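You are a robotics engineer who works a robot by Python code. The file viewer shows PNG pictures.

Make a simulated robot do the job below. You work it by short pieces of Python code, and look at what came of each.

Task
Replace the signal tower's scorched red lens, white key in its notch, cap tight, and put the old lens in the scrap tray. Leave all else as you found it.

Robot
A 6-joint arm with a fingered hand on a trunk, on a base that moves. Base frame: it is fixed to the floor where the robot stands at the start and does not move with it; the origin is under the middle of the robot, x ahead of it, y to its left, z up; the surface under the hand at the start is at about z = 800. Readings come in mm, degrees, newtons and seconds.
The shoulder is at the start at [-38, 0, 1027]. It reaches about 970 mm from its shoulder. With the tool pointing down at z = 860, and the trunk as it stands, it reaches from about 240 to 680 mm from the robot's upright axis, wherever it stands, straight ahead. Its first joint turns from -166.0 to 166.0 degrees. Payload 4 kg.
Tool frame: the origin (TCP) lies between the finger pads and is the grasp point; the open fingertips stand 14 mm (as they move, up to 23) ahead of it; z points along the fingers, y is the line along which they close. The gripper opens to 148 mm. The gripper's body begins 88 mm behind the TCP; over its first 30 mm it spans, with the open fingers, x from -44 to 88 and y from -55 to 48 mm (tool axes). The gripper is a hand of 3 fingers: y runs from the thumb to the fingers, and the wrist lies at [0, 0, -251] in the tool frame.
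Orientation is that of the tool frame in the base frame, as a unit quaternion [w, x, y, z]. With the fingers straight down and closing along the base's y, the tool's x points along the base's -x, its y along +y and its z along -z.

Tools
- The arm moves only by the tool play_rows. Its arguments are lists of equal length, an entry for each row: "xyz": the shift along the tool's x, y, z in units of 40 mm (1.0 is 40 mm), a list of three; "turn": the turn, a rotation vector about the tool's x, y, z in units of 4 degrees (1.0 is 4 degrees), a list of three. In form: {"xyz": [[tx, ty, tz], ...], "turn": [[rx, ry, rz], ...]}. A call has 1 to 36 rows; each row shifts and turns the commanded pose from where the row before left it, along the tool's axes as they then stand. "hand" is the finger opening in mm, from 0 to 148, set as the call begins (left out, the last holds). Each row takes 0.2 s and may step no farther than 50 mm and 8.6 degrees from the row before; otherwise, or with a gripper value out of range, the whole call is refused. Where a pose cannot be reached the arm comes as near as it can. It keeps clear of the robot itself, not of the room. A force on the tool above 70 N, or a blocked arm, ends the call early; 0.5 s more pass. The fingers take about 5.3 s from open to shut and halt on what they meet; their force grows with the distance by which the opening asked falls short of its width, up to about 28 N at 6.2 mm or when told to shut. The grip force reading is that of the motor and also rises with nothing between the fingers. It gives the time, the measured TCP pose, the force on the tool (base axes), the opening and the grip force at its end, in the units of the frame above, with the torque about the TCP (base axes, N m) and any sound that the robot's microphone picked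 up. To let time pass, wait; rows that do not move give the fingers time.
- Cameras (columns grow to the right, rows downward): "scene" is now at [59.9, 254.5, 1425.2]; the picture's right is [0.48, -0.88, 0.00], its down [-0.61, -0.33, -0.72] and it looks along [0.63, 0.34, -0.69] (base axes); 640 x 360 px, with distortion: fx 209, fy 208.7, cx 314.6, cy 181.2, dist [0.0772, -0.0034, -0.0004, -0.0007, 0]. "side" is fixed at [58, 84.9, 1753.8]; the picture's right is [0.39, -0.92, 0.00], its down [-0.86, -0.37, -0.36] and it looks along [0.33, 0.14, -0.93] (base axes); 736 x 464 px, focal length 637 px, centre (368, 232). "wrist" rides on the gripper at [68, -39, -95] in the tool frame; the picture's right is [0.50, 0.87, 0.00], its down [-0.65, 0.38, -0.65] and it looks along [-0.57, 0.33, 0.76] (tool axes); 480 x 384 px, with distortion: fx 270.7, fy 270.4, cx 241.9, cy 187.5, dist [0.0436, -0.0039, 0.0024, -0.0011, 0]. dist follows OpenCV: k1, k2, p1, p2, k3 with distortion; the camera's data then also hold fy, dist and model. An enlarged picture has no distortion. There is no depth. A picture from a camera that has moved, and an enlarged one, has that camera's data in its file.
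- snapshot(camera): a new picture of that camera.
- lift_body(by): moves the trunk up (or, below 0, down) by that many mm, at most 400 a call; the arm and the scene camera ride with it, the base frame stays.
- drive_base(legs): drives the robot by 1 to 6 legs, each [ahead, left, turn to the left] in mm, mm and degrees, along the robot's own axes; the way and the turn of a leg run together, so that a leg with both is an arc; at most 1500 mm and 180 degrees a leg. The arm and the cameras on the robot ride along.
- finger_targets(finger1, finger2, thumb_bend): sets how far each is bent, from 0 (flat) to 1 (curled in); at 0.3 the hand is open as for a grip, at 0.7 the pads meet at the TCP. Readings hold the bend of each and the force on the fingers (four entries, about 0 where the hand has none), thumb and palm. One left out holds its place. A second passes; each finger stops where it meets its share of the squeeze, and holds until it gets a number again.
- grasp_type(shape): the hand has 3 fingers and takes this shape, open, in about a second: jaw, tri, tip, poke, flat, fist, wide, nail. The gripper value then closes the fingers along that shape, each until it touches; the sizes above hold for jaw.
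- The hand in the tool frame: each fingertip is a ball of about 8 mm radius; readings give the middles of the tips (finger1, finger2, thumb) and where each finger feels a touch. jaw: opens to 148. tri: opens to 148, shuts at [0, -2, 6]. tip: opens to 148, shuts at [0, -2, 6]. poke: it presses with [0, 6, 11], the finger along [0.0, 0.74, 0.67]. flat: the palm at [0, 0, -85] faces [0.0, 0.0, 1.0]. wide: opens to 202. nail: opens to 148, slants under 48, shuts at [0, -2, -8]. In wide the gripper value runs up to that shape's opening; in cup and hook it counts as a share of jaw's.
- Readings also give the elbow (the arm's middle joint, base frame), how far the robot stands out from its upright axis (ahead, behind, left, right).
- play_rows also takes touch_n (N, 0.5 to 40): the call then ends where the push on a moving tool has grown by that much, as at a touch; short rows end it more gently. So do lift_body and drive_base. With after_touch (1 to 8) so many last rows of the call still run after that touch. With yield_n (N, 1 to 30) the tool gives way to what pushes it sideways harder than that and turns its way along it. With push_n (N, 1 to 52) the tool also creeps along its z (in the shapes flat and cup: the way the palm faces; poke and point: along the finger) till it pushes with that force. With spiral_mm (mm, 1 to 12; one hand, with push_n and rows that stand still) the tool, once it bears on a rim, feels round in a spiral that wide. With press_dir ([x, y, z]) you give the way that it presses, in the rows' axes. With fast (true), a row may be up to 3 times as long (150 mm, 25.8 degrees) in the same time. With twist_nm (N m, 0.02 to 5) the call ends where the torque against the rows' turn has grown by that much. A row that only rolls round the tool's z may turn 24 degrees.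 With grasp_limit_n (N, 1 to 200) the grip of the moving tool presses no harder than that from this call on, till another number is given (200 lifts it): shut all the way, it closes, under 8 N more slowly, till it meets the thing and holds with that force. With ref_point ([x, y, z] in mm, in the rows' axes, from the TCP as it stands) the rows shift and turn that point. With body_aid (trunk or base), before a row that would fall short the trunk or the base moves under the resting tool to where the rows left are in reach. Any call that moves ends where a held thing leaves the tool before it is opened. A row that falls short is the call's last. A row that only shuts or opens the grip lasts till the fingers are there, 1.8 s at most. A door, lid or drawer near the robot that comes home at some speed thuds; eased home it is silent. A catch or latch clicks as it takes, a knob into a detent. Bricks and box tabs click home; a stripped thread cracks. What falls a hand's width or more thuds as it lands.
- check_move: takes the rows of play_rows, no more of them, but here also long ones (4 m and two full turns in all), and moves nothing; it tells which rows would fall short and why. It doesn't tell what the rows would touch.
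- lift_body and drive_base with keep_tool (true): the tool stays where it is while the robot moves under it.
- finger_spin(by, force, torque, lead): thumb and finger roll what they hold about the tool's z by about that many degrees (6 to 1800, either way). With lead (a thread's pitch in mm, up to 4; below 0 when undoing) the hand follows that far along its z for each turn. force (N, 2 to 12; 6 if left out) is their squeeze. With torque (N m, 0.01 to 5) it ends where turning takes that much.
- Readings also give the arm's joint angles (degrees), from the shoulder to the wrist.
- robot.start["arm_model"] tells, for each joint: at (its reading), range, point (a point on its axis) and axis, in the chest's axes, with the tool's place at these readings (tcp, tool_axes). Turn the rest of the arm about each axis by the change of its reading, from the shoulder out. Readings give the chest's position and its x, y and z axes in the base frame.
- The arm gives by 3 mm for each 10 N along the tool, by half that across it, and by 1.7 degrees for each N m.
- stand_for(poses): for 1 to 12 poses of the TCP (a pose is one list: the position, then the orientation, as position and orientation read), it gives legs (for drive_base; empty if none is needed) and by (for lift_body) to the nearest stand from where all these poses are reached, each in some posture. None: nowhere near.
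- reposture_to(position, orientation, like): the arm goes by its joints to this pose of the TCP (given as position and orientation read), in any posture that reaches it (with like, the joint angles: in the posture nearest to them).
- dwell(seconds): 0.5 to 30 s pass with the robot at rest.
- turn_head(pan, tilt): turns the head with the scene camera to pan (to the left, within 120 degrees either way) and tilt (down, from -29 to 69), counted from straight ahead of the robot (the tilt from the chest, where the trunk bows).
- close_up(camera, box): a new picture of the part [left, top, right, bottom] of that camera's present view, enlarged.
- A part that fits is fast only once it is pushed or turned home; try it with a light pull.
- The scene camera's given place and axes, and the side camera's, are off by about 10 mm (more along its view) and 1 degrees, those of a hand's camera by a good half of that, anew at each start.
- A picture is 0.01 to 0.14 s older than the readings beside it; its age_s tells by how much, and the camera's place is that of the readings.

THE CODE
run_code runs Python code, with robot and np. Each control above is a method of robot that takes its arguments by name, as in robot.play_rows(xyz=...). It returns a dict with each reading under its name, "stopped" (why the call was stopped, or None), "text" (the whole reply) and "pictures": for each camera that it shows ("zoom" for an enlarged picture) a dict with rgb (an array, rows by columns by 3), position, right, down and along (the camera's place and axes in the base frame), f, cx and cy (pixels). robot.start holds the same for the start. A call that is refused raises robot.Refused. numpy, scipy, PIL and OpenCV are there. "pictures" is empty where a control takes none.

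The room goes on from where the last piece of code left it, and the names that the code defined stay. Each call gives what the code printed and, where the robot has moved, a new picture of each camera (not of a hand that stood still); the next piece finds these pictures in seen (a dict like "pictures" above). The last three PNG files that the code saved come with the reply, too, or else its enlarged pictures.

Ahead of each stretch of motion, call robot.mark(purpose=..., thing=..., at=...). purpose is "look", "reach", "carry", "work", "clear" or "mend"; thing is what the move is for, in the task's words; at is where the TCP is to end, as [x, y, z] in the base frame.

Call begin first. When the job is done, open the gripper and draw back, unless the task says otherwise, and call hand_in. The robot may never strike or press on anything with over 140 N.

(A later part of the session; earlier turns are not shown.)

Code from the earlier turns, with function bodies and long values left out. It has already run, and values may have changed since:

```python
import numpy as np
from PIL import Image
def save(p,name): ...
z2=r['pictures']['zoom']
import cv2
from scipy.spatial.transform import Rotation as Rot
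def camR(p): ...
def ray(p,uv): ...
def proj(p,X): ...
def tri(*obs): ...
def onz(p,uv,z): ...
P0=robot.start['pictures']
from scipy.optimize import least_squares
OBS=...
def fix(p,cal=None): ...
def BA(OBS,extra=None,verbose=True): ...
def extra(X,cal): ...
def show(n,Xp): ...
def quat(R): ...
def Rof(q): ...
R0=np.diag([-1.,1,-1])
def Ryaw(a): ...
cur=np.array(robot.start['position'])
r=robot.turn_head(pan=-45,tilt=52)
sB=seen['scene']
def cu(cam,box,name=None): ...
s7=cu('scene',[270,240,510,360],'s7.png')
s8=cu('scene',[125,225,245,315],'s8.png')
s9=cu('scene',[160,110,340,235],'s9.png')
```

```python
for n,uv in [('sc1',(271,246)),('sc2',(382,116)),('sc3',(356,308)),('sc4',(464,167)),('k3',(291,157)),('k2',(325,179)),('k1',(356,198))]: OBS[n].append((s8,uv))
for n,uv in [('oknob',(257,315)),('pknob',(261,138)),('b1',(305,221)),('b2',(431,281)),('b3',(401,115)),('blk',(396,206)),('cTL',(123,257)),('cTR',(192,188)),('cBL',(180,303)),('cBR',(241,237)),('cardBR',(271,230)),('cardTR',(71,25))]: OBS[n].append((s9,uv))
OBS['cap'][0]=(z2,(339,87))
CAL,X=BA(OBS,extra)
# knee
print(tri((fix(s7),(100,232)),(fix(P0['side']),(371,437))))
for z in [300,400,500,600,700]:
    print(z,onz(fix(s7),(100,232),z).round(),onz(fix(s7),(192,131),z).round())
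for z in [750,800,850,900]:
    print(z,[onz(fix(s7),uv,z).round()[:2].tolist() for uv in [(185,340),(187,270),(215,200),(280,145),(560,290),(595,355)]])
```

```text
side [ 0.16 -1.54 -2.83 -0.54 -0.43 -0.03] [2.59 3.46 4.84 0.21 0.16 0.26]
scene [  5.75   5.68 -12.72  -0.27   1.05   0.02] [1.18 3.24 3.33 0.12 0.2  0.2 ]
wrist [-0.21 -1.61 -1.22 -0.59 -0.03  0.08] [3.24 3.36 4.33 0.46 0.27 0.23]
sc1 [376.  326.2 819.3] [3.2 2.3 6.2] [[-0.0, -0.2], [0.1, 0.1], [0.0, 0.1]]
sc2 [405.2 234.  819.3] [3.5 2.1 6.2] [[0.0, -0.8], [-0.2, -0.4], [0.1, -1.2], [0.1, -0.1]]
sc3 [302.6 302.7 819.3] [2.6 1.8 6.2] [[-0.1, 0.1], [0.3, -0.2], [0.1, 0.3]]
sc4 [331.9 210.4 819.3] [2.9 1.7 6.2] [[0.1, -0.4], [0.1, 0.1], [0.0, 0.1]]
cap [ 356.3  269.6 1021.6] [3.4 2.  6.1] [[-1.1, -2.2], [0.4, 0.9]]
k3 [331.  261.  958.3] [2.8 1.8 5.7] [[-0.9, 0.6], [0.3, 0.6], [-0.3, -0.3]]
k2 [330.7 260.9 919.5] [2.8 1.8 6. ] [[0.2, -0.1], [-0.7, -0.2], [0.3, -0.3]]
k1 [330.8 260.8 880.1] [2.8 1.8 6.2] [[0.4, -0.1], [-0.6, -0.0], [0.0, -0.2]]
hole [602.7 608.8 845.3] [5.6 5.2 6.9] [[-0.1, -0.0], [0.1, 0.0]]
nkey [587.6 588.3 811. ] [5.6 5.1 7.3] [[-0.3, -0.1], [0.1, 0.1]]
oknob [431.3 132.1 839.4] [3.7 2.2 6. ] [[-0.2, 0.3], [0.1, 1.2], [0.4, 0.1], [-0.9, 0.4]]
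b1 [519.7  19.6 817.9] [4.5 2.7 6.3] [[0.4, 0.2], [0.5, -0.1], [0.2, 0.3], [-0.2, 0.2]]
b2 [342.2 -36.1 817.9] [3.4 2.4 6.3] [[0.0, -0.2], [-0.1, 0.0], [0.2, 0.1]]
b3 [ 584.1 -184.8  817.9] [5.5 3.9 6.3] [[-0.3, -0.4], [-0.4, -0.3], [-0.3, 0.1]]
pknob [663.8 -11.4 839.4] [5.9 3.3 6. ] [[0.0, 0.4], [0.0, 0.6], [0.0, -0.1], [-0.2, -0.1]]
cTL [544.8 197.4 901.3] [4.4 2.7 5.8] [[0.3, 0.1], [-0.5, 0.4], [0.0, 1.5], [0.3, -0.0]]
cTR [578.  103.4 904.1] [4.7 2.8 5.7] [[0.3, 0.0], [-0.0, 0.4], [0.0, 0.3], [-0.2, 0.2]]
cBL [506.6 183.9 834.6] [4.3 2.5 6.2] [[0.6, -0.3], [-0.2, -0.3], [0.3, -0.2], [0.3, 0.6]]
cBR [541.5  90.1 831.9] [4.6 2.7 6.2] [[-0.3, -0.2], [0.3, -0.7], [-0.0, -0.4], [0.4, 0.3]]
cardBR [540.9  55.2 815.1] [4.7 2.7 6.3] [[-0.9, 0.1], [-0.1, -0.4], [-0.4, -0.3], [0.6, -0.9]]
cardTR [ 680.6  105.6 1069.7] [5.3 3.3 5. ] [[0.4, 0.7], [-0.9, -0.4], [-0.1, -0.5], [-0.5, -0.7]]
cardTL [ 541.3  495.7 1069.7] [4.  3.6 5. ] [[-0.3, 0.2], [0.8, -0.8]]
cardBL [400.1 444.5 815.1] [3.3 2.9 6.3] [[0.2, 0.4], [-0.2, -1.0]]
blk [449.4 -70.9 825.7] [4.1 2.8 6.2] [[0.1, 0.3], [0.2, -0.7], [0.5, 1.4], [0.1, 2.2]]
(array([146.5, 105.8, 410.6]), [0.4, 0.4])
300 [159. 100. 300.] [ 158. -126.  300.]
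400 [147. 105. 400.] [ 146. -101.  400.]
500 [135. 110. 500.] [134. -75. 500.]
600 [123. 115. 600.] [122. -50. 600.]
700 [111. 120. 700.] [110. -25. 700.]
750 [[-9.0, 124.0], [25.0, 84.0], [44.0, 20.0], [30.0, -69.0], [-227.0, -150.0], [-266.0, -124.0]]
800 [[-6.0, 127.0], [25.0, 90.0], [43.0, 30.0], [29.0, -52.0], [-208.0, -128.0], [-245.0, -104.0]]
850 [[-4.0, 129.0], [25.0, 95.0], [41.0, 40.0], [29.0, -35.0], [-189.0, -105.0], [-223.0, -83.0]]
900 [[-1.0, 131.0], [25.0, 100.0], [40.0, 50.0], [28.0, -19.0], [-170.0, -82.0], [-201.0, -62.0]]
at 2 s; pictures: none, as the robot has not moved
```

```python
AM=robot.start['arm_model']
def fk(q,cp,ca):
    T=np.eye(4); pts=[]
    for i in range(7):
        a=np.array(AM['axis'][i],float); p=np.array(AM['point'][i],float)
        pts.append((T@np.r_[p,1])[:3])
        if np.linalg.norm(a)<.5: continue
        Rj=Rot.from_rotvec(a/np.linalg.norm(a)*np.radians(q[i]-AM['at'][i])).as_matrix()
        Tj=np.eye(4); Tj[:3,:3]=Rj; Tj[:3,3]=p-Rj@p; T=T@Tj
    C=np.array(ca).T
    return np.array(cp)+C@(T@np.r_[AM['tcp'],1])[:3], C@T[:3,:3]@np.array(AM['tool_axes']).T, np.array(cp)+np.array(pts)@C.T
def ik(p,R,q0,cp,ca):
    idx=[0,1,3,4,5,6]
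    def f(x):
        q=np.zeros(7); q[idx]=x; pp,RR,_=fk(q,cp,ca)
        return np.r_[pp-p,200*Rot.from_matrix(RR@R.T).as_rotvec()]
    s=least_squares(f,np.array(q0,float)[idx]); q=np.zeros(7); q[idx]=s.x
    return q,np.linalg.norm(s.fun)
S=r
print(fk(S['joint angles'],S['chest position'],S['chest axes'])[:2])
def yawof(R):
    M=R@R0.T; return np.degrees(np.arctan2(M[1,0]-M[0,1],M[0,0]+M[1,1]))
def wrap(a): return (a+180)%360-180
def rows_from(poses,p0,R0_):
    xyz=[];turn=[];p=np.array(p0,float);R=R0_
    for pn,Rn in poses:
        xyz.append((R.T@(pn-p)/40).tolist()); turn.append((np.degrees(Rot.from_matrix(R.T@Rn).as_rotvec())/4).tolist()); p,R=pn,Rn
    return xyz,turn
def rounded(pts,rad):
    pts=[np.array(p,float) for p in pts]; out=[pts[0]]
    for i in range(1,len(pts)-1):
        a,b,c=pts[i-1:i+2]; la=np.linalg.norm((b-a)[:3]); lc=np.linalg.norm((c-b)[:3])
        ri=rad[i-1] if hasattr(rad,'__len__') else rad
        A=b+(a-b)*min(ri/la,.5); Cc=b+(c-b)*min(ri/lc,.5)
        for t in np.linspace(0,1,21): out.append((1-t)**2*A+2*t*(1-t)*b+t*t*Cc)
    out.append(pts[-1]); return np.array(out)
def plan(wps,step=32,dstep=8.2,rad=40,ramp=3,level=True):
    """wps: [x,y,z,yaw change from now]"""
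    p0=np.array(S['position'],float); Rn=Rof(S['orientation']); y0=yawof(Rn)
    P=rounded([np.r_[p0,0]]+list(wps),rad); d=np.diff(P,axis=0)
    s=np.r_[0,np.cumsum(np.maximum(np.linalg.norm(d[:,:3],axis=1)/step,np.abs(d[:,3])/dstep)+1e-9)]
    n=1
    while True:
        w=np.minimum(1,np.minimum(np.arange(1,n+1),np.arange(n,0,-1))/ramp)
        if w.sum()>=s[-1]: break
        n+=1
    t=np.cumsum(w)/w.sum()
    Q=np.stack([np.interp(t*s[-1],s,P[:,k]) for k in range(4)],1)
    e=Rot.from_matrix(Rn@Ryaw(y0).T).as_rotvec()
    poses=[(q[:3],Rot.from_rotvec(e*((1-ti) if level else 1)).as_matrix()@Ryaw(y0+q[3])) for q,ti in zip(Q,t)]
    return rows_from(poses,p0,Rn)+(poses,)
def joints_along(poses):
    q=S['joint angles']; out=[]
    for p,R in poses:
        q,e=ik(p,R,q,S['chest position'],S['chest axes']); out.append(np.r_[q,e])
    return np.array(out)
def brief(r):
    R=Rof(r['orientation'])
    print('t',r['time'],'stopped',r['stopped'],'pos',r['position'],'yaw',round(yawof(R),1),'zaxis',R[:,2].round(4),'F',r['contact_force'],'T',r['wrist_torque'],'gap',r['finger_gap'],'grip',r['grasp_force'])
    print('  ff',r['finger forces'],'tips',r['fingertips'],'q',r['joint angles'])
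    known=('time','position','orientation','contact_force','wrist_torque','finger_gap','grasp_force','shape','bend','finger forces','fingertips','joint angles','elbow','trunk travel','robot x','stands out','chest ','head pan')
    for l in r['text'].split('\n'):
        if not l.startswith(known): print('  >',l)
LOG=[]
def play(xyz,turn,**k):
    global S
    S=robot.play_rows(xyz=xyz,turn=turn,**k); LOG.append(S); brief(S); return S
for yw in [-200,-280]:
    xyz,turn,poses=plan([[273,-180,1115,yw]],ramp=2); print(len(xyz)); print(joints_along(poses)[-1].round(1))
    if len(xyz)<=36: print(robot.check_move(xyz=xyz,turn=turn)['text'], (poses[-1][0]+np.array(S['fingertips'])@poses[-1][1].T).round())
for p in [[273,-180,1015],[273,-180,975],[613,69,830],[613,69,930],[450,205,850],[260,30,820],[300,0,820]]:
    q,e=ik(np.array(p),Ryaw(-90),[0,10,0,80,0,80,0],S['chest position'],S['chest axes']); print(p,q.round(),round(e,1))
a=cu('scene',[190,0,330,140],'a.png'); b=cu('side',[560,0,736,250],'b.png')
```

```text
(array([ 460.06642949,  -70.36950238, 1108.98076842]), array([[-9.99999015e-01, -4.82820194e-04, -4.91953754e-04],
       [-5.63689513e-04,  9.99999561e-01, -8.11350204e-04],
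       [ 4.92401189e-04, -8.09346496e-04, -9.99998845e-01]]))
26
[ 36.6 -12.8   0.  106.2   6.5  78.   72.5   0. ]
every row is in reach
fingertips at the last pose, as now bent (base frame): [[327.0, -243.0, 1108.0], [193.0, -194.0, 1108.0], [302.0, -103.0, 1108.0]] [[ 326. -243. 1109.]
 [ 191. -194. 1109.]
 [ 301. -104. 1109.]]
36
[ 36.6 -12.8   0.  106.2   6.5  78.  152.5   0. ]
every row is in reach
fingertips at the last pose, as now bent (base frame): [[221.0, -243.0, 1110.0], [246.0, -103.0, 1110.0], [355.0, -195.0, 1110.0]] [[ 220. -243. 1109.]
 [ 245. -102. 1109.]
 [ 353. -194. 1109.]]
[273, -180, 1015] [ 35.  -9.   0. 119.   7.  61. -37.] 0.0
[273, -180, 975] [ 34.  -6.   0. 123.   7.  54. -38.] 0.0
[613, 69, 830] [-6. 45.  0. 62. -1. 62.  7.] 0.0
[613, 69, 930] [-6. 39.  0. 56. -1. 74.  7.] 0.0
[450, 205, 850] [-24.  26.   0.  97.  -6.  47.  27.] 0.0
[260, 30, 820] [ -6.   5.   0. 143.  -3.  22.   9.] 0.0
[300, 0, 820] [ -0.   8.   0. 136.  -0.  25.   0.] 0.0
at 2 s; pictures: scene, wrist, side, a.png, b.png
```

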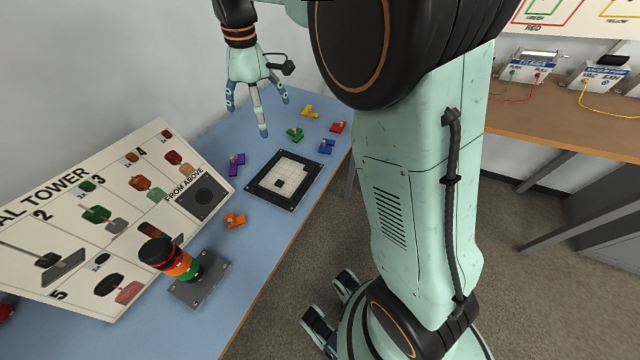

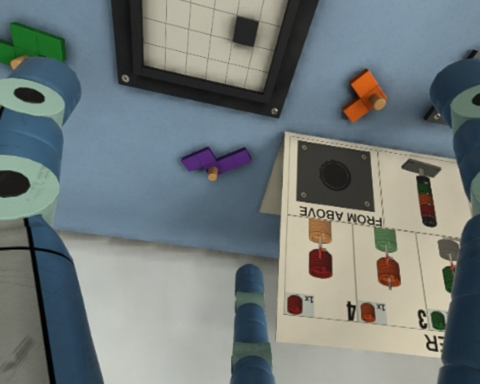

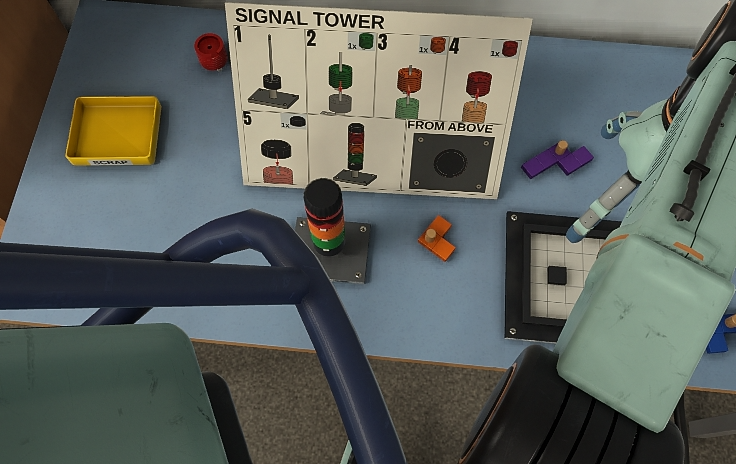

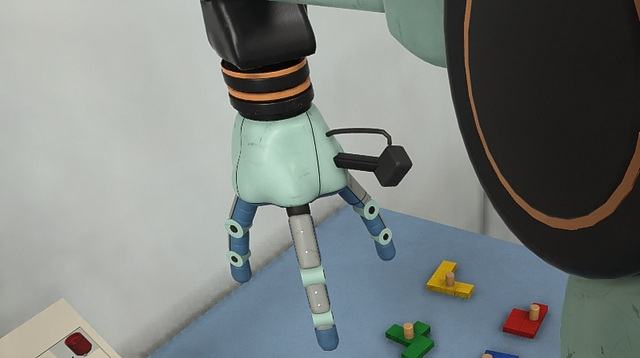

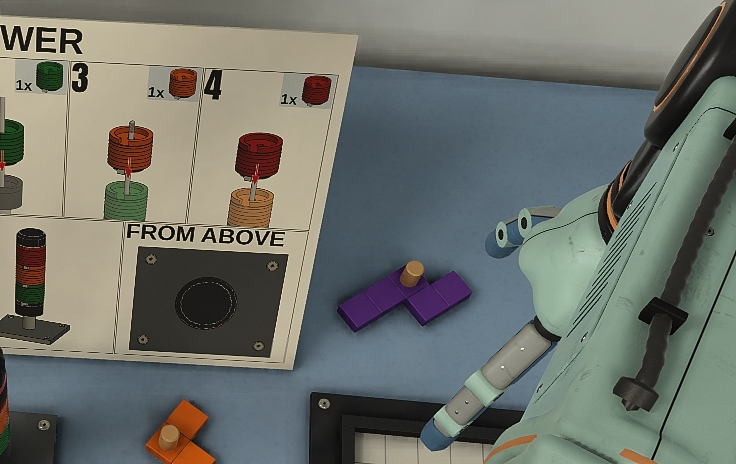

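```python
ztray=cu('side',[50,80,180,180]); sA=a; zB=b
FIXED=[]
def tipsW(r): return np.array(r['position'])+np.array(r['fingertips'])@Rof(r['orientation']).T
tw=tipsW(S)
FIXED+=[(sA,(328,341),tw[0]),(sA,(242,274),tw[1]),(sA,(387,253),tw[2]),(zB,(432,437),tw[0]),(zB,(497,247),tw[1])]
for p,uv,Xp in FIXED: print(proj(fix(p),Xp).round(1),uv)
robot.mark(purpose="reach",thing="signal tower's cap",at=[354,268,1115])
xyz,turn,poses=plan([[273,-180,1115,-200]],ramp=2)
play(xyz,turn,hand=82)
S=robot.drive_base(legs=[[93,351,17.5]]); print(S['text'])
```

```text
[[326.8 341. ]] (328, 341)
[[240.7 274.4]] (242, 274)
[[384.2 253.7]] (387, 253)
[[438.2 432.9]] (432, 437)
[[501.6 241.2]] (497, 247)
t 7.4 stopped None pos [275.0, -180.6, 1113.4] yaw 159.7 zaxis [ 3.9e-03 -7.0e-04 -1.0e+00] F [0.2, 0.1, -0.5] T [0.0, 0.01, 0.0] gap 82.1 grip 0.0
  ff [0.0, 0.0, 0.0, 0.1, 0.1, 0.1] tips [[41.9, 23.1, 6.1], [-41.4, 25.4, 5.4], [0.3, -49.0, 6.0]] q [36.5, -12.6, 0.0, 106.2, 6.7, 77.6, 72.8]
  > joints allow a turn about the tool's z of: [100.0, -240.0]
time: 11.2
position: [356.1, 270.0, 1113.1]
orientation: [0.0, 1.0, -0.022, 0.002]
contact_force: [-0.4, -0.9, 1.1]
wrist_torque: [0.01, -0.03, 0.01]
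finger_gap: 82.1
grasp_force: 0.0
shape: jaw
bend: [0.48, 0.48, 0.48]
finger forces: [0.0, 0.1, 0.0, 0.0, 0.0, 0.0]
fingertips: [[41.9, 23.1, 6.1], [-41.4, 25.4, 5.4], [0.3, -49.0, 6.0]]
joint angles: [36.4, -12.6, 0.0, 106.2, 6.6, 77.7, 72.8]
elbow: [30.2, 383.4, 1403.4]
trunk travel left (down, up): [-177.0, 140.0]
robot x, y, heading: [39.0, 356.7, 17.5]
stands out: [381.0, 313.0, 353.0, 260.0]
chest position: [-26.1, 338.6, 1032.7]
chest axes: [[0.9371, 0.2951, -0.1866], [-0.3004, 0.9538, 0.0], [0.178, 0.056, 0.9824]]
head pan, tilt: [-45.0, 52.1]
at 11 s; pictures: scene, wrist, side, 050_zoom.png
```

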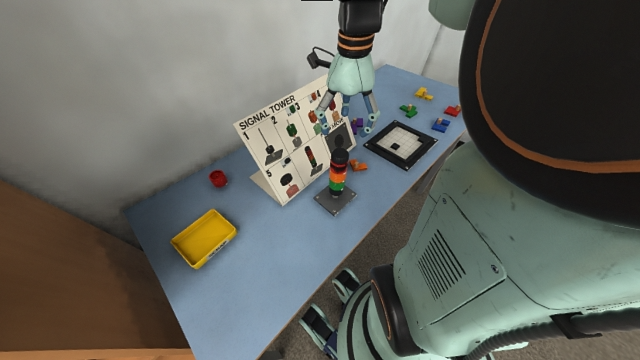

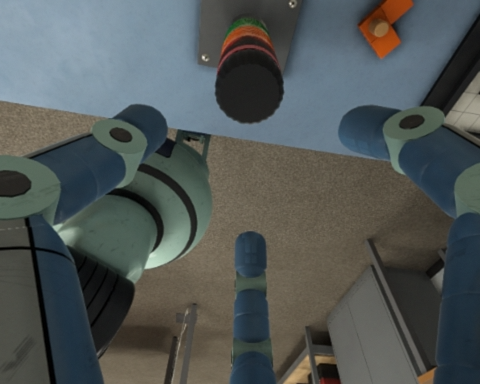

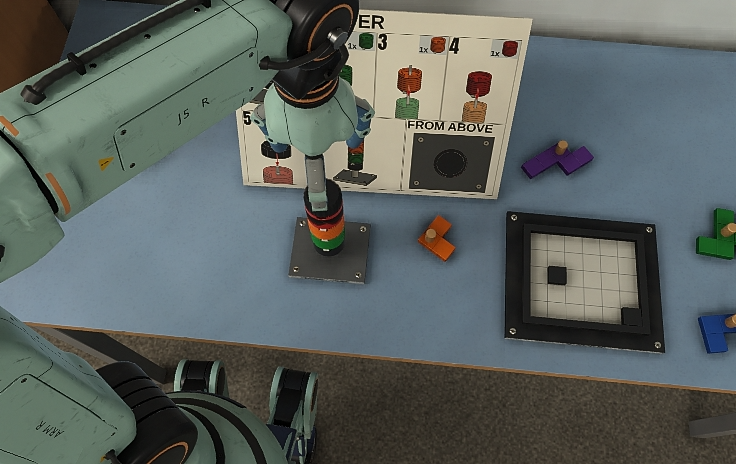

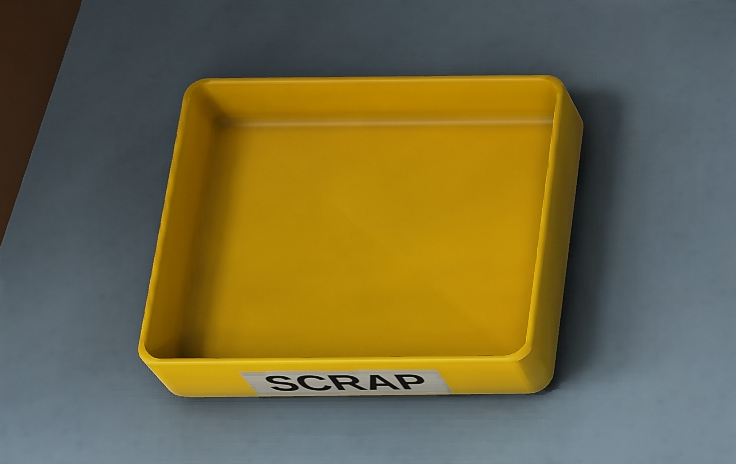

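```python
S1=S
w4=cu('wrist',[170,0,330,128],'a.png')
s10=cu('scene',[290,140,390,220],'b.png')
s11=cu('scene',[190,160,250,196],'c.png')
```

```text
at 11 s; pictures: a.png, b.png, c.png
```

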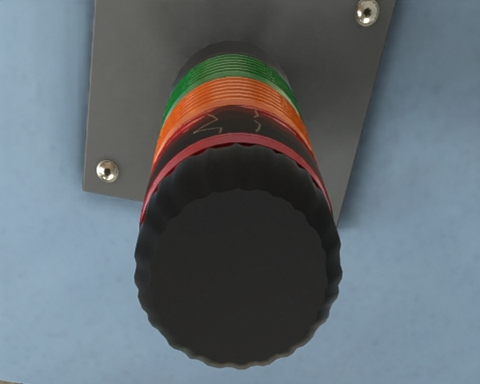

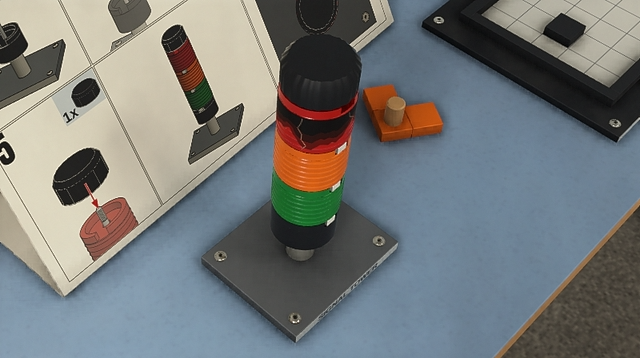

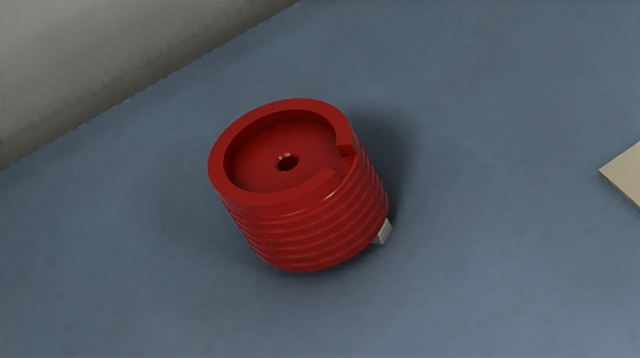

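```python
w5=cu('wrist',[320,0,480,128],'a.png')
s12=cu('scene',[300,85,450,180],'b.png')
s13=cu('scene',[160,105,340,275],'c.png')
wF1=seen['wrist']; wF1['cam']='wrist'
```

```text
at 11 s; pictures: a.png, b.png, c.png
```

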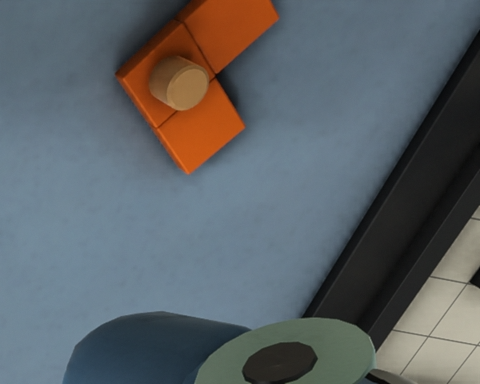

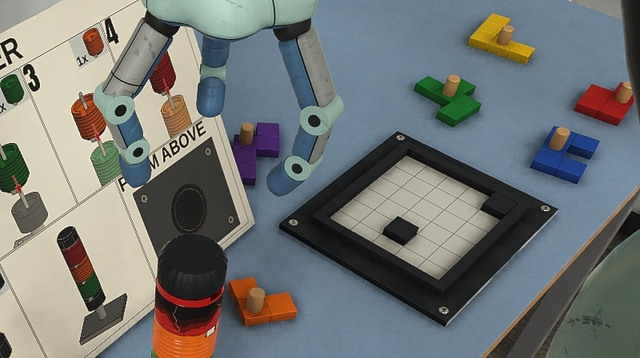

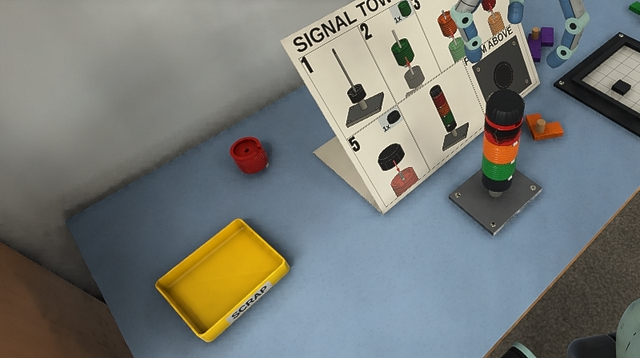

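```python
for n,uv in [('sc3',(107,171)),('sc2',(367,11)),('cap',(238,269))]: OBS[n].append((w4,uv))
OBS['oknob'].append((w5,(187,88)))
for n,uv in [('sc1',(220,256)),('sc3',(294,318)),('sc4',(379,241)),('k3',(341.5,148.5)),('k2',(336,186)),('k1',(330.5,221)),('oknob',(396,104)),('b1',(439,20)),('b2',(615,124)),('cardBL',(63,296))]: OBS[n].append((s10,uv))
OBS['hole'].append((s11,(287,161.5))); OBS['nkey'].append((s11,(386,232)))
for n,uv in [('b3',(400,137)),('pknob',(246,127)),('cTR',(208,151)),('cBR',(231,220))]: OBS[n].append((s12,uv))
OBS['cardTL'].append((s13,(281,41)))
def extra2(X,cal):
    r=extra(X,cal)
    for p,uv,Xp in FIXED: r+=list((proj(fix(p,cal),Xp)[0]-uv)/3)
    return r
CAL,X=BA(OBS,extra2)
print(np.mean([X[k] for k in ['sc1','sc2','sc3','sc4']],0))
def draw(p,curves,name,scale=2,fixed=True):
    im=cv2.resize(np.asarray(p['rgb']).astype(np.uint8),None,fx=scale,fy=scale,interpolation=cv2.INTER_CUBIC)
    im=(255*(im/255.)**0.7).astype(np.uint8)
    q=fix(p) if fixed else p
    for c in curves:
        for u,v in proj(q,c): cv2.circle(im,(int(round(u*scale)),int(round(v*scale))),1,(0,255,255),-1)
    if name: Image.fromarray(im).save(name)
    return im
def circ(c,z,r,n=60):
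    t=np.linspace(0,2*np.pi,n,endpoint=False); return np.stack([c[0]+r*np.cos(t),c[1]+r*np.sin(t),np.full(n,z)],1)
c=X['cap']
cs=[circ(c,c[2],21),circ(c,c[2]-4,25),circ(c,c[2]-20,25),circ(c,c[2]-60,25)]
draw(w4,cs,'a.png');draw(s10,cs,'b.png');draw(wF1,[tipsW(S)],'c.png');
```

```text
side [ 2.06 -3.16 -6.   -0.58 -0.41  0.09] [1.88 2.14 1.39 0.13 0.11 0.06]
scene [  5.33   5.65 -11.76  -0.33   1.09   0.11] [0.84 1.19 1.03 0.07 0.06 0.03]
wrist [-4.06 -3.64  3.55 -0.23  0.2   0.24] [0.94 2.23 1.24 0.27 0.14 0.11]
sc1 [381.7 328.6 810.1] [0.4 0.4 1.4] [[0.2, -0.4], [0.2, 0.1], [-0.0, 0.0], [-0.1, 0.3]]
sc2 [411.6 235.1 810. ] [0.3 0.3 1.4] [[0.4, -1.0], [-0.1, -0.4], [0.6, -1.4], [0.1, -0.2], [0.0, -0.1]]
sc3 [307.3 304.8 810.1] [0.4 0.3 1.4] [[-0.6, -0.1], [0.1, -0.3], [-0.3, 0.6], [0.9, -0.1], [0.4, 0.3]]
sc4 [337.2 211.  810.1] [0.4 0.4 1.4] [[0.2, -0.4], [0.1, 0.1], [0.0, 0.2], [-0.1, 0.0]]
cap [ 361.8  271.3 1014.9] [0.8 0.5 1.9] [[-1.4, -2.5], [0.1, 0.9], [0.2, 0.0]]
k3 [336.1 262.4 951. ] [0.5 0.3 1.5] [[-0.9, 0.4], [0.3, 0.5], [-0.2, -0.3], [-0.1, 0.0]]
k2 [335.8 262.3 911.6] [0.5 0.4 1.6] [[0.1, -0.2], [-0.7, -0.3], [0.3, -0.3], [0.0, 0.0]]
k1 [336.1 262.3 871.1] [0.5 0.4 1.7] [[0.4, -0.1], [-0.8, 0.1], [0.2, 0.0], [0.0, -0.4]]
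hole [609.1 613.9 839.5] [1.2 0.8 1.9] [[-0.4, 0.1], [0.5, -0.4], [0.1, 0.9]]
nkey [594.6 593.9 803.3] [1.2 0.7 2. ] [[-0.4, 0.1], [0.3, 0.3], [-0.5, -0.5]]
oknob [438.  131.  831.9] [0.3 0.4 1.6] [[-0.3, 0.5], [1.2, 1.0], [1.3, -0.1], [-0.7, -0.5], [-1.0, -0.1], [-0.1, 0.2]]
b1 [527.6  18.  809.1] [0.6 0.5 1.7] [[0.2, -0.0], [0.4, 0.1], [0.0, 0.3], [-0.3, 0.3], [-0.2, -0.3]]
b2 [347.9 -38.8 809.1] [0.6 0.5 1.7] [[-0.1, -0.0], [-0.2, -0.1], [0.1, 0.3], [0.3, -0.5]]
b3 [ 593.4 -189.   809.2] [1.  0.8 1.8] [[-0.7, -0.2], [-0.7, -0.4], [-0.4, 0.2], [0.4, 0.6]]
pknob [673.6 -13.  831.8] [0.9 0.6 1.6] [[0.1, 0.5], [0.2, 0.3], [0.0, -0.4], [-0.5, -0.3], [0.9, 0.6]]
cTL [552.7 198.3 893.9] [0.8 0.6 1.8] [[0.3, 0.1], [-0.6, 0.5], [0.0, 1.7], [0.2, -0.0]]
cTR [586.4 103.1 896.6] [0.8 0.5 1.7] [[0.2, 0.1], [-0.3, 0.5], [-0.2, 0.5], [-0.3, 0.3], [0.2, -0.2]]
cBL [514.3 184.5 825.9] [0.9 0.6 2. ] [[0.8, -0.4], [-0.2, -0.3], [0.3, -0.2], [0.3, 0.6]]
cBR [549.2  89.4 824.4] [0.8 0.5 1.9] [[-0.0, -0.1], [0.7, -0.7], [0.3, -0.4], [0.3, 0.1], [-0.5, 0.3]]
cardBR [549.6  54.  805.6] [1.  0.6 2. ] [[-0.8, 0.1], [-0.4, -0.4], [-0.8, -0.5], [0.5, -0.8]]
cardTR [ 689.3  105.6 1065.3] [1.4 0.6 1.7] [[0.1, 1.2], [-1.0, -0.3], [-0.5, -0.2], [-0.5, -0.8]]
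cardTL [ 547.6  499.8 1065.2] [1.2 0.9 1.7] [[-0.3, 0.7], [1.1, -0.7], [-0.7, -0.5]]
cardBL [406.3 449.1 805.6] [1.  0.8 2. ] [[-0.1, -0.3], [-0.4, -1.3], [1.6, 0.2]]
blk [456.2 -73.6 818.1] [0.7 0.4 2.4] [[0.1, 0.2], [0.1, -0.6], [0.7, 1.2], [-0.1, 2.1]]
[359.43158306 269.86480299 810.06533171]
at 11 s; pictures: a.png, b.png, c.png
```

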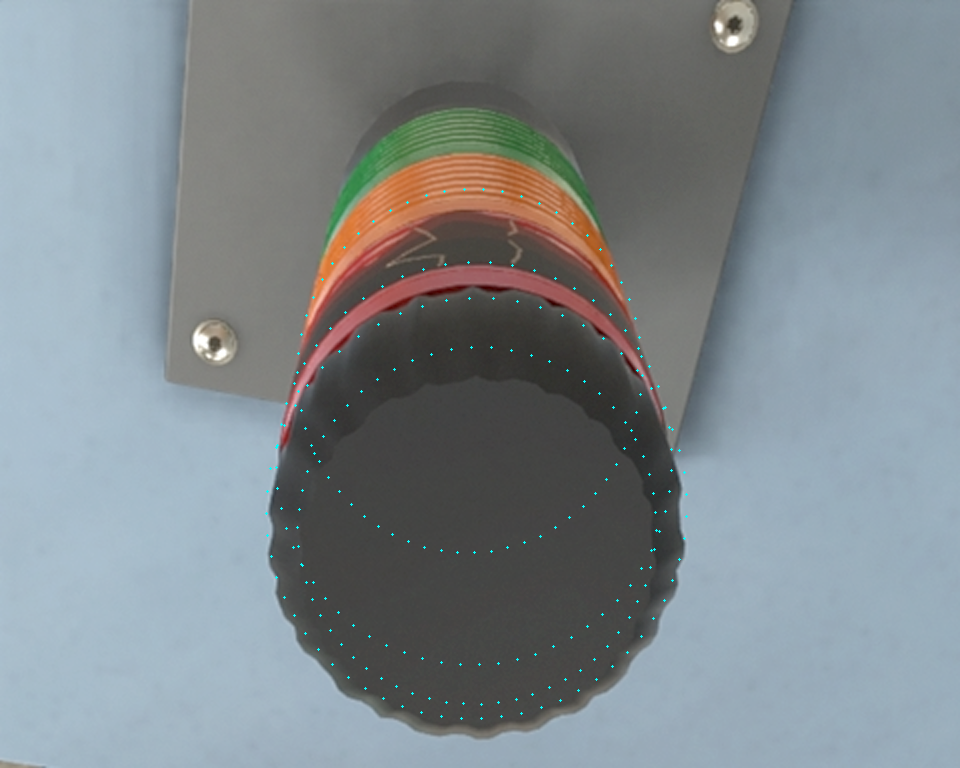

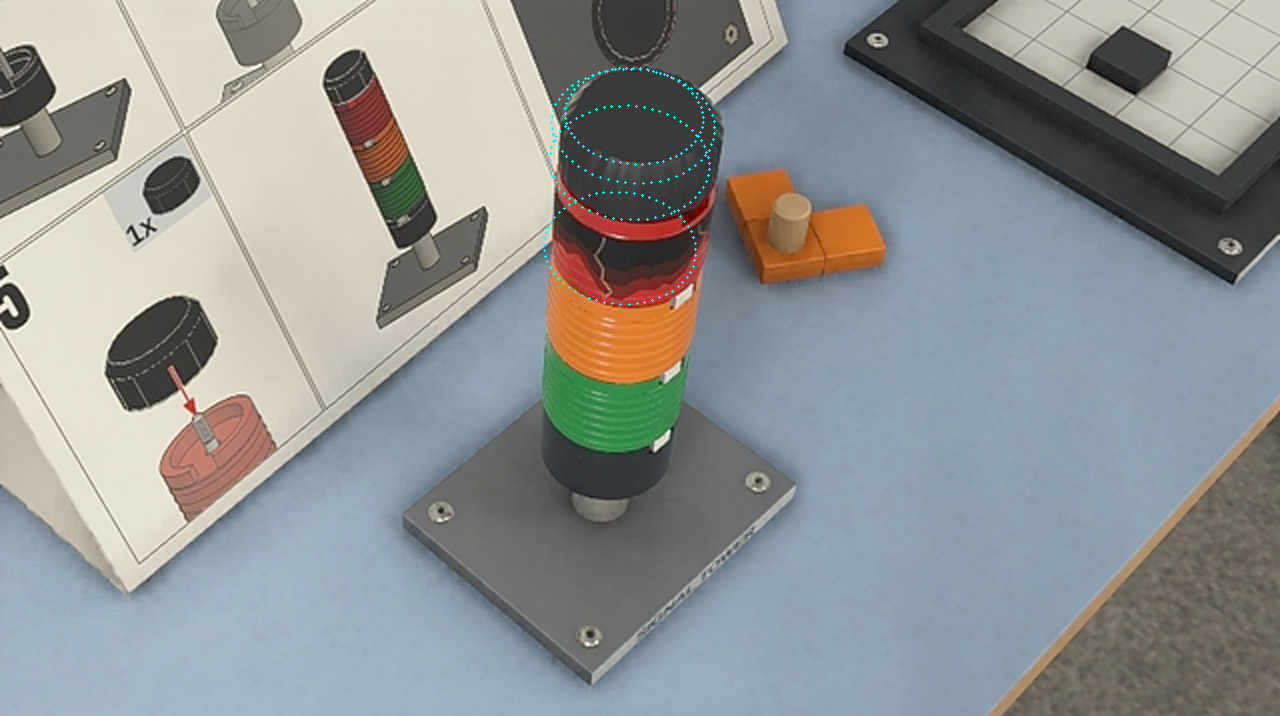

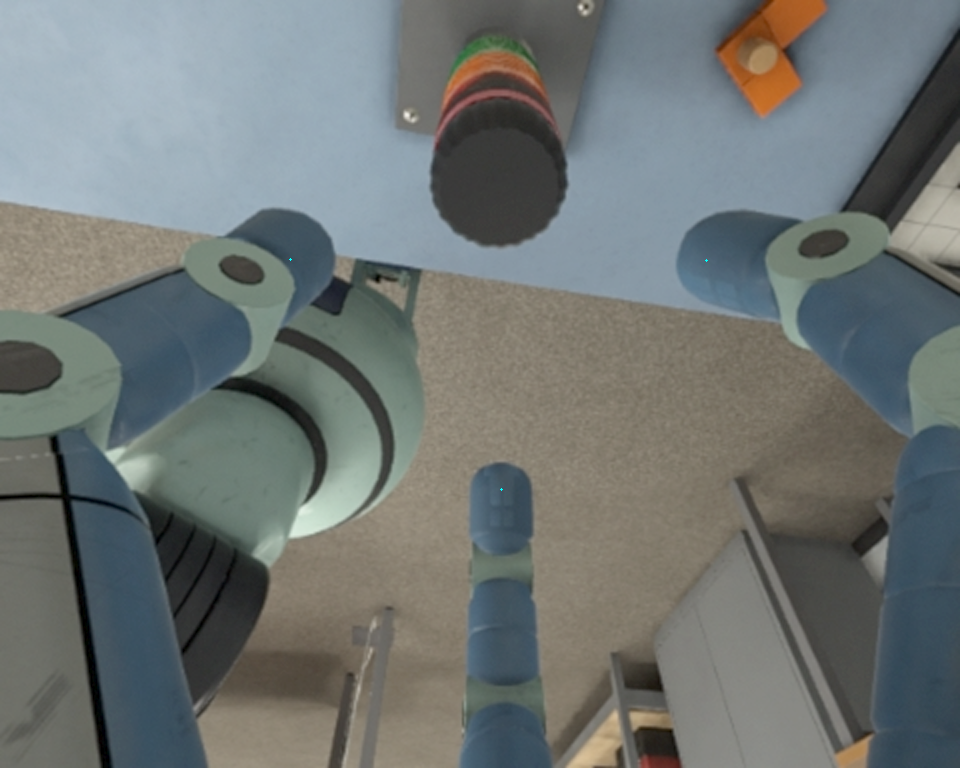

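```python
AX=np.array([359.6,270.0])
robot.mark(purpose="reach",thing="signal tower's cap",at=[359.6,270,1009])
xyz,turn,poses=plan([[AX[0],AX[1],1050,-65],[AX[0],AX[1],1009,-92]],step=16,ramp=2,rad=15)
print(len(xyz),joints_along(poses)[-1].round(1))
play(xyz,turn,hand=66)
S2=S
w6=cu('wrist',[120,70,380,300]); s14=cu('scene',[300,120,380,180]); z6=cu('side',[270,150,390,260])
cs=[circ(AX,1014,21),circ(AX,1010,25),circ(AX,994,25),tipsW(S)]
draw(w6,cs,'a.png');draw(s14,cs,'b.png');draw(z6,cs,'c.png');
```

```text
13 [ 34.   -7.6   0.  118.6   6.9  60.2 165.    0. ]
t 14.2 stopped None pos [359.2, 271.5, 1009.8] yaw 85.4 zaxis [-0.0041  0.0044 -1.    ] F [-0.3, 0.4, 0.2] T [-0.01, -0.03, 0.02] gap 65.0 grip 0.0
  ff [0.0, 0.0, 0.1, 0.0, 0.1, 0.1] tips [[35.8, 20.8, 5.7], [-35.8, 21.2, 5.6], [-0.8, -41.0, 5.9]] q [34.2, -7.8, 0.0, 118.6, 7.2, 60.8, 164.8]
  > joints allow a turn about the tool's z of: [0.0, -330.0]
at 14 s; pictures: scene, wrist, side, a.png, b.png, c.png
```

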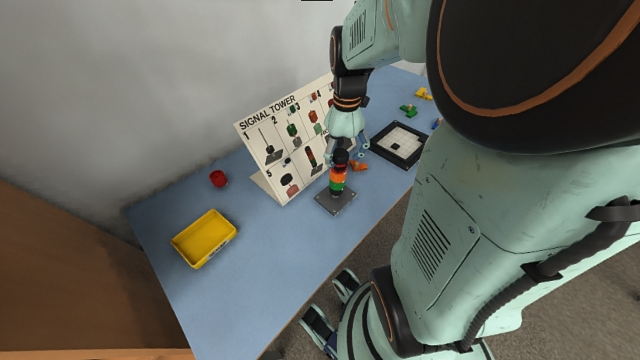

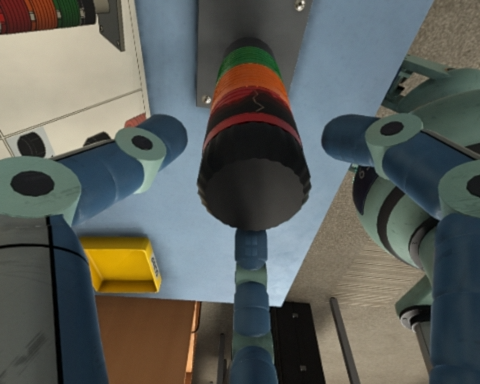

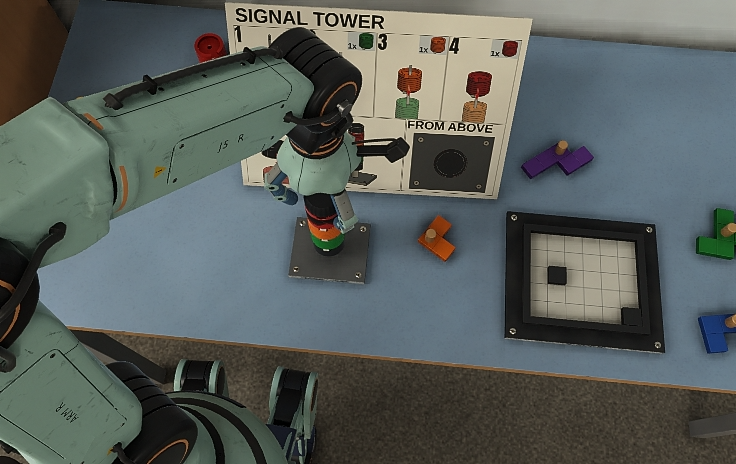

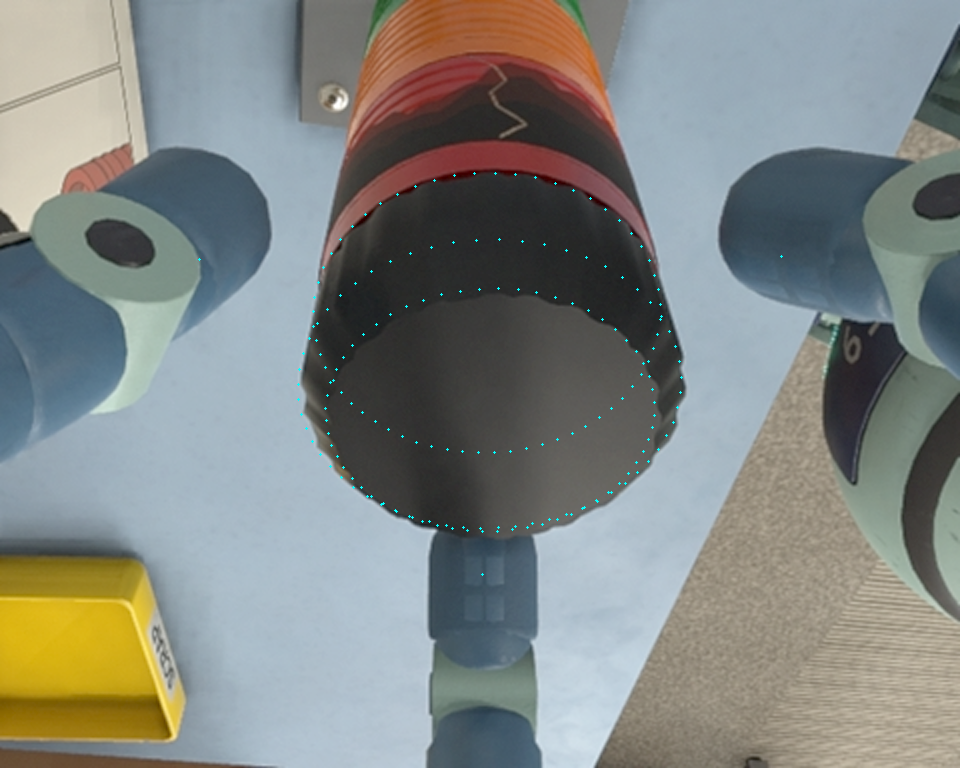

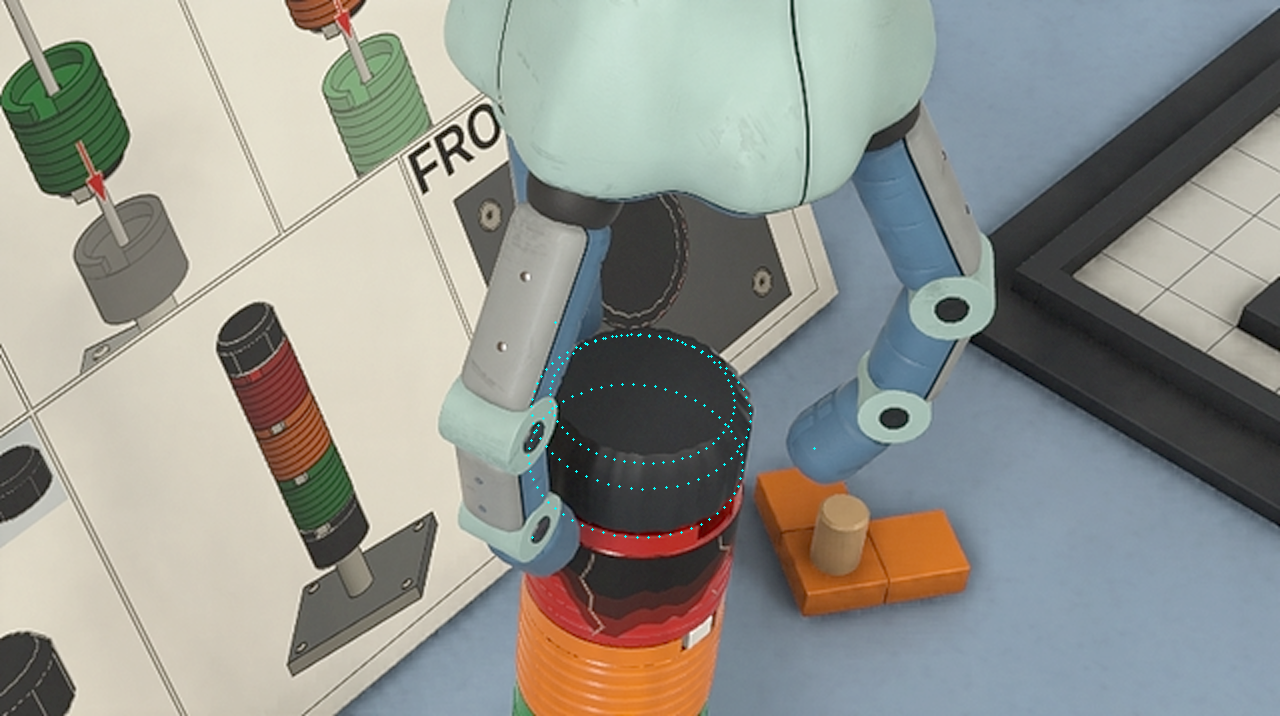

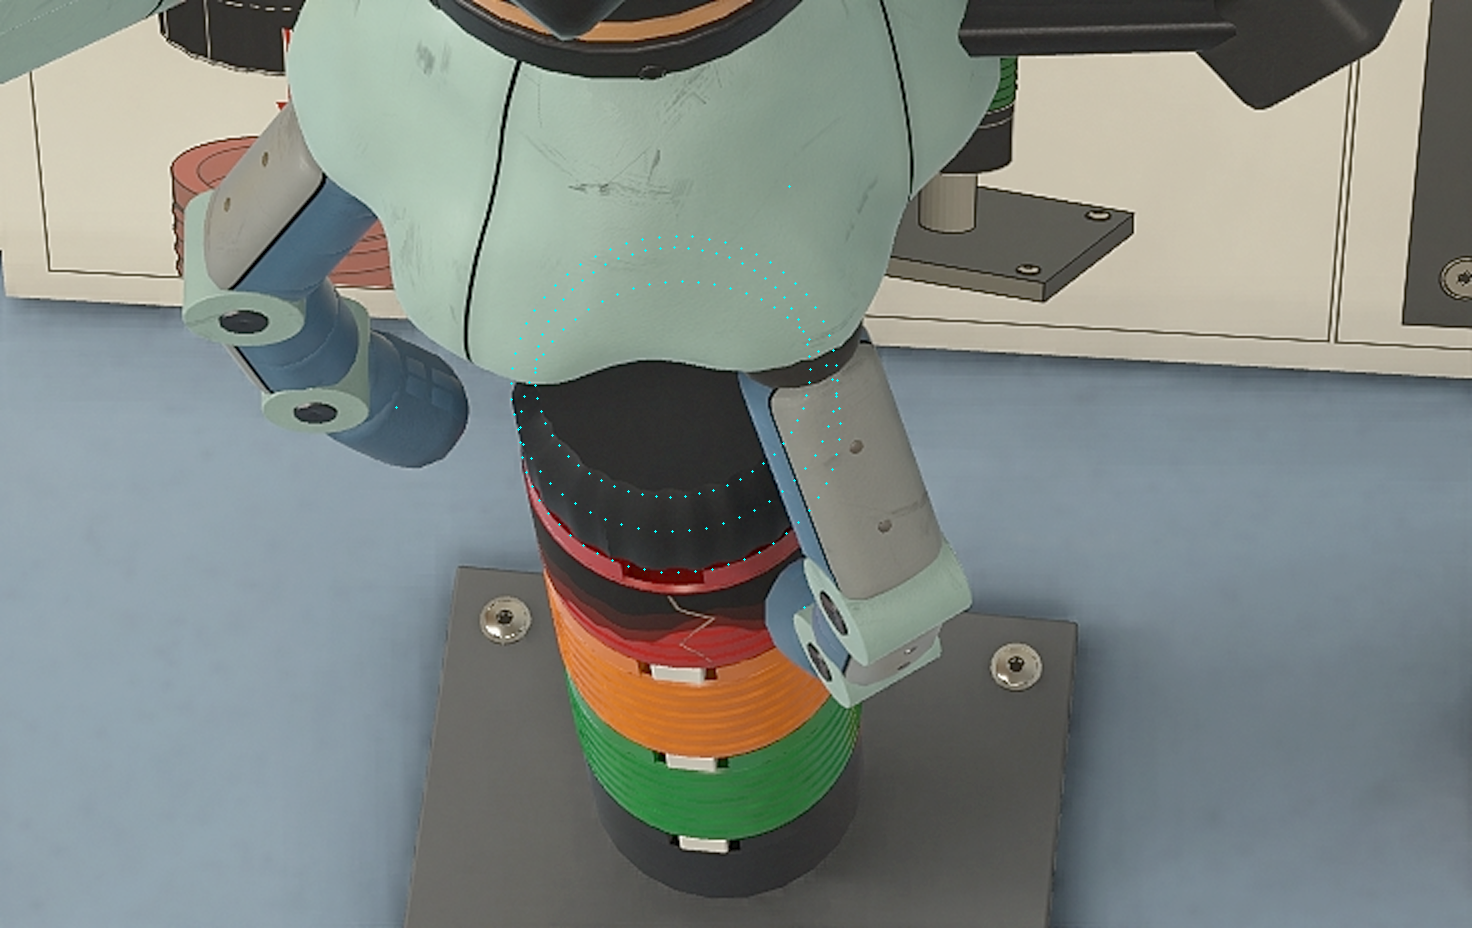

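```python
def centre(r):
    T=np.array(r['fingertips']); A=np.c_[2*T[:,:2],np.ones(3)]; s=np.linalg.solve(A,(T[:,:2]**2).sum(1))
    c=np.r_[s[:2],T[:,2].mean()]; return c.round(2),round(float(np.sqrt(s[2]+s[:2]@s[:2])),2),(np.array(r['position'])+Rof(r['orientation'])@c).round(1)
def wrow(d): return (Rof(S['orientation']).T@np.array(d,float)/40).tolist()
Z3=[0,0,0]
robot.mark(purpose="reach",thing="signal tower's cap",at=[359.6,270.4,1009])
play([wrow([0.4,-1.0,-1.0]),Z3,Z3,Z3,Z3,Z3],[Z3]*6,hand=40)
print(centre(S)); S3=S
```

```text
t 15.5 stopped None pos [359.2, 269.0, 1008.3] yaw 85.5 zaxis [-0.0069  0.0045 -1.    ] F [-0.6, 2.9, -0.1] T [0.08, 0.05, 0.06] gap 45.7 grip 25.8
  ff [20.3, 22.9, 0.0, 0.0, 21.4, 0.0] tips [[24.4, 14.0, 5.2], [-26.2, 16.2, 5.3], [0.0, -28.3, 5.4]] q [34.4, -7.5, 0.0, 118.6, 7.3, 60.5, 164.4]
  > mean force: [-0.1, 1.77, 0.01]
  > touch: [[19.9, 12.1, 5.6], [-23.7, 12.5, 5.0], [1.4, -22.4, 4.3]]
  > joints allow a turn about the tool's z of: [0.0, -330.0]
(array([-1.52,  0.77,  5.3 ]), 29.11, array([ 358.5,  270.6, 1003. ]))
at 16 s; pictures: scene, wrist, side
```

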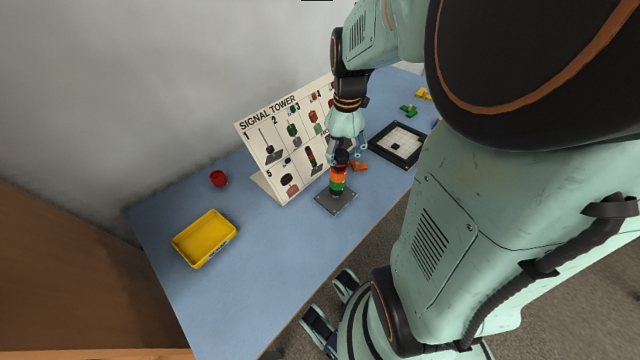

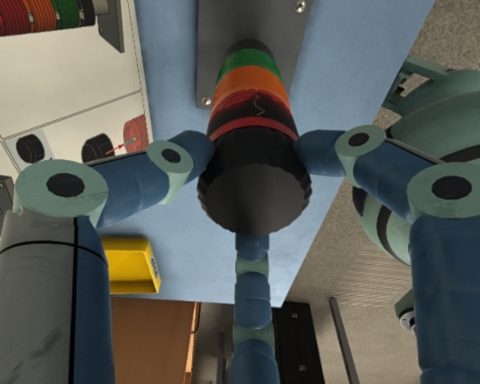

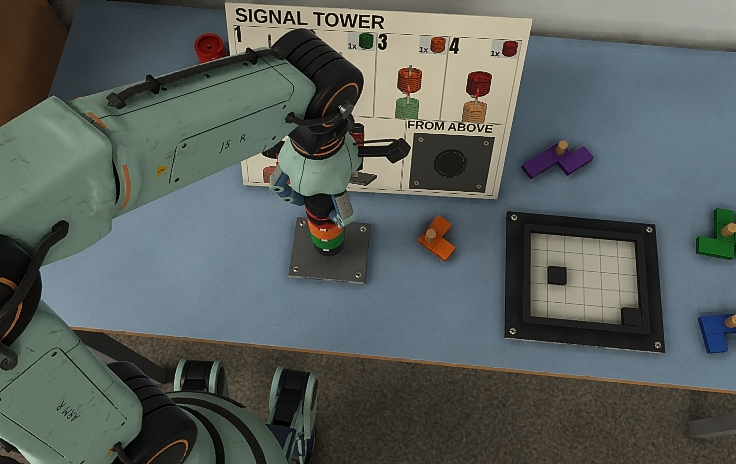

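```python
robot.mark(purpose="work",thing="unscrew the signal tower's cap",at=[359,270.5,1010])
n=15
play([[0,0,-0.5/40/n]]*n,[[0,0,-1]]+[[0,0,-2]]*(n-1),ref_point=[-1.3,0.6,5],twist_nm=2.5)
print(centre(S))
a=cu('wrist',[120,30,380,260],'a.png'); b=cu('side',[270,170,390,290],'b.png')
```

```text
t 18.9 stopped None pos [360.5, 272.0, 1008.8] yaw -158.3 zaxis [-0.0031  0.0055 -1.    ] F [-2.3, 3.6, -0.4] T [-0.05, 0.01, 0.01] gap 45.7 grip 25.9
  ff [20.3, 22.6, 0.0, 0.0, 24.4, 0.0] tips [[23.6, 14.9, 3.9], [-27.8, 15.3, 4.7], [0.0, -28.3, 5.4]] q [33.9, -7.7, 0.0, 118.8, 7.2, 60.4, 48.9]
  > touch: [[20.1, 11.3, 3.9], [-22.5, 12.0, 5.0], [-0.1, -23.9, 4.3]]
  > joints allow a turn about the tool's z of: [120.0, -220.0]
(array([-2.21,  0.95,  4.67]), 29.34, array([ 358.8,  270.3, 1004.1]))
at 19 s; pictures: scene, wrist, side, a.png, b.png
```

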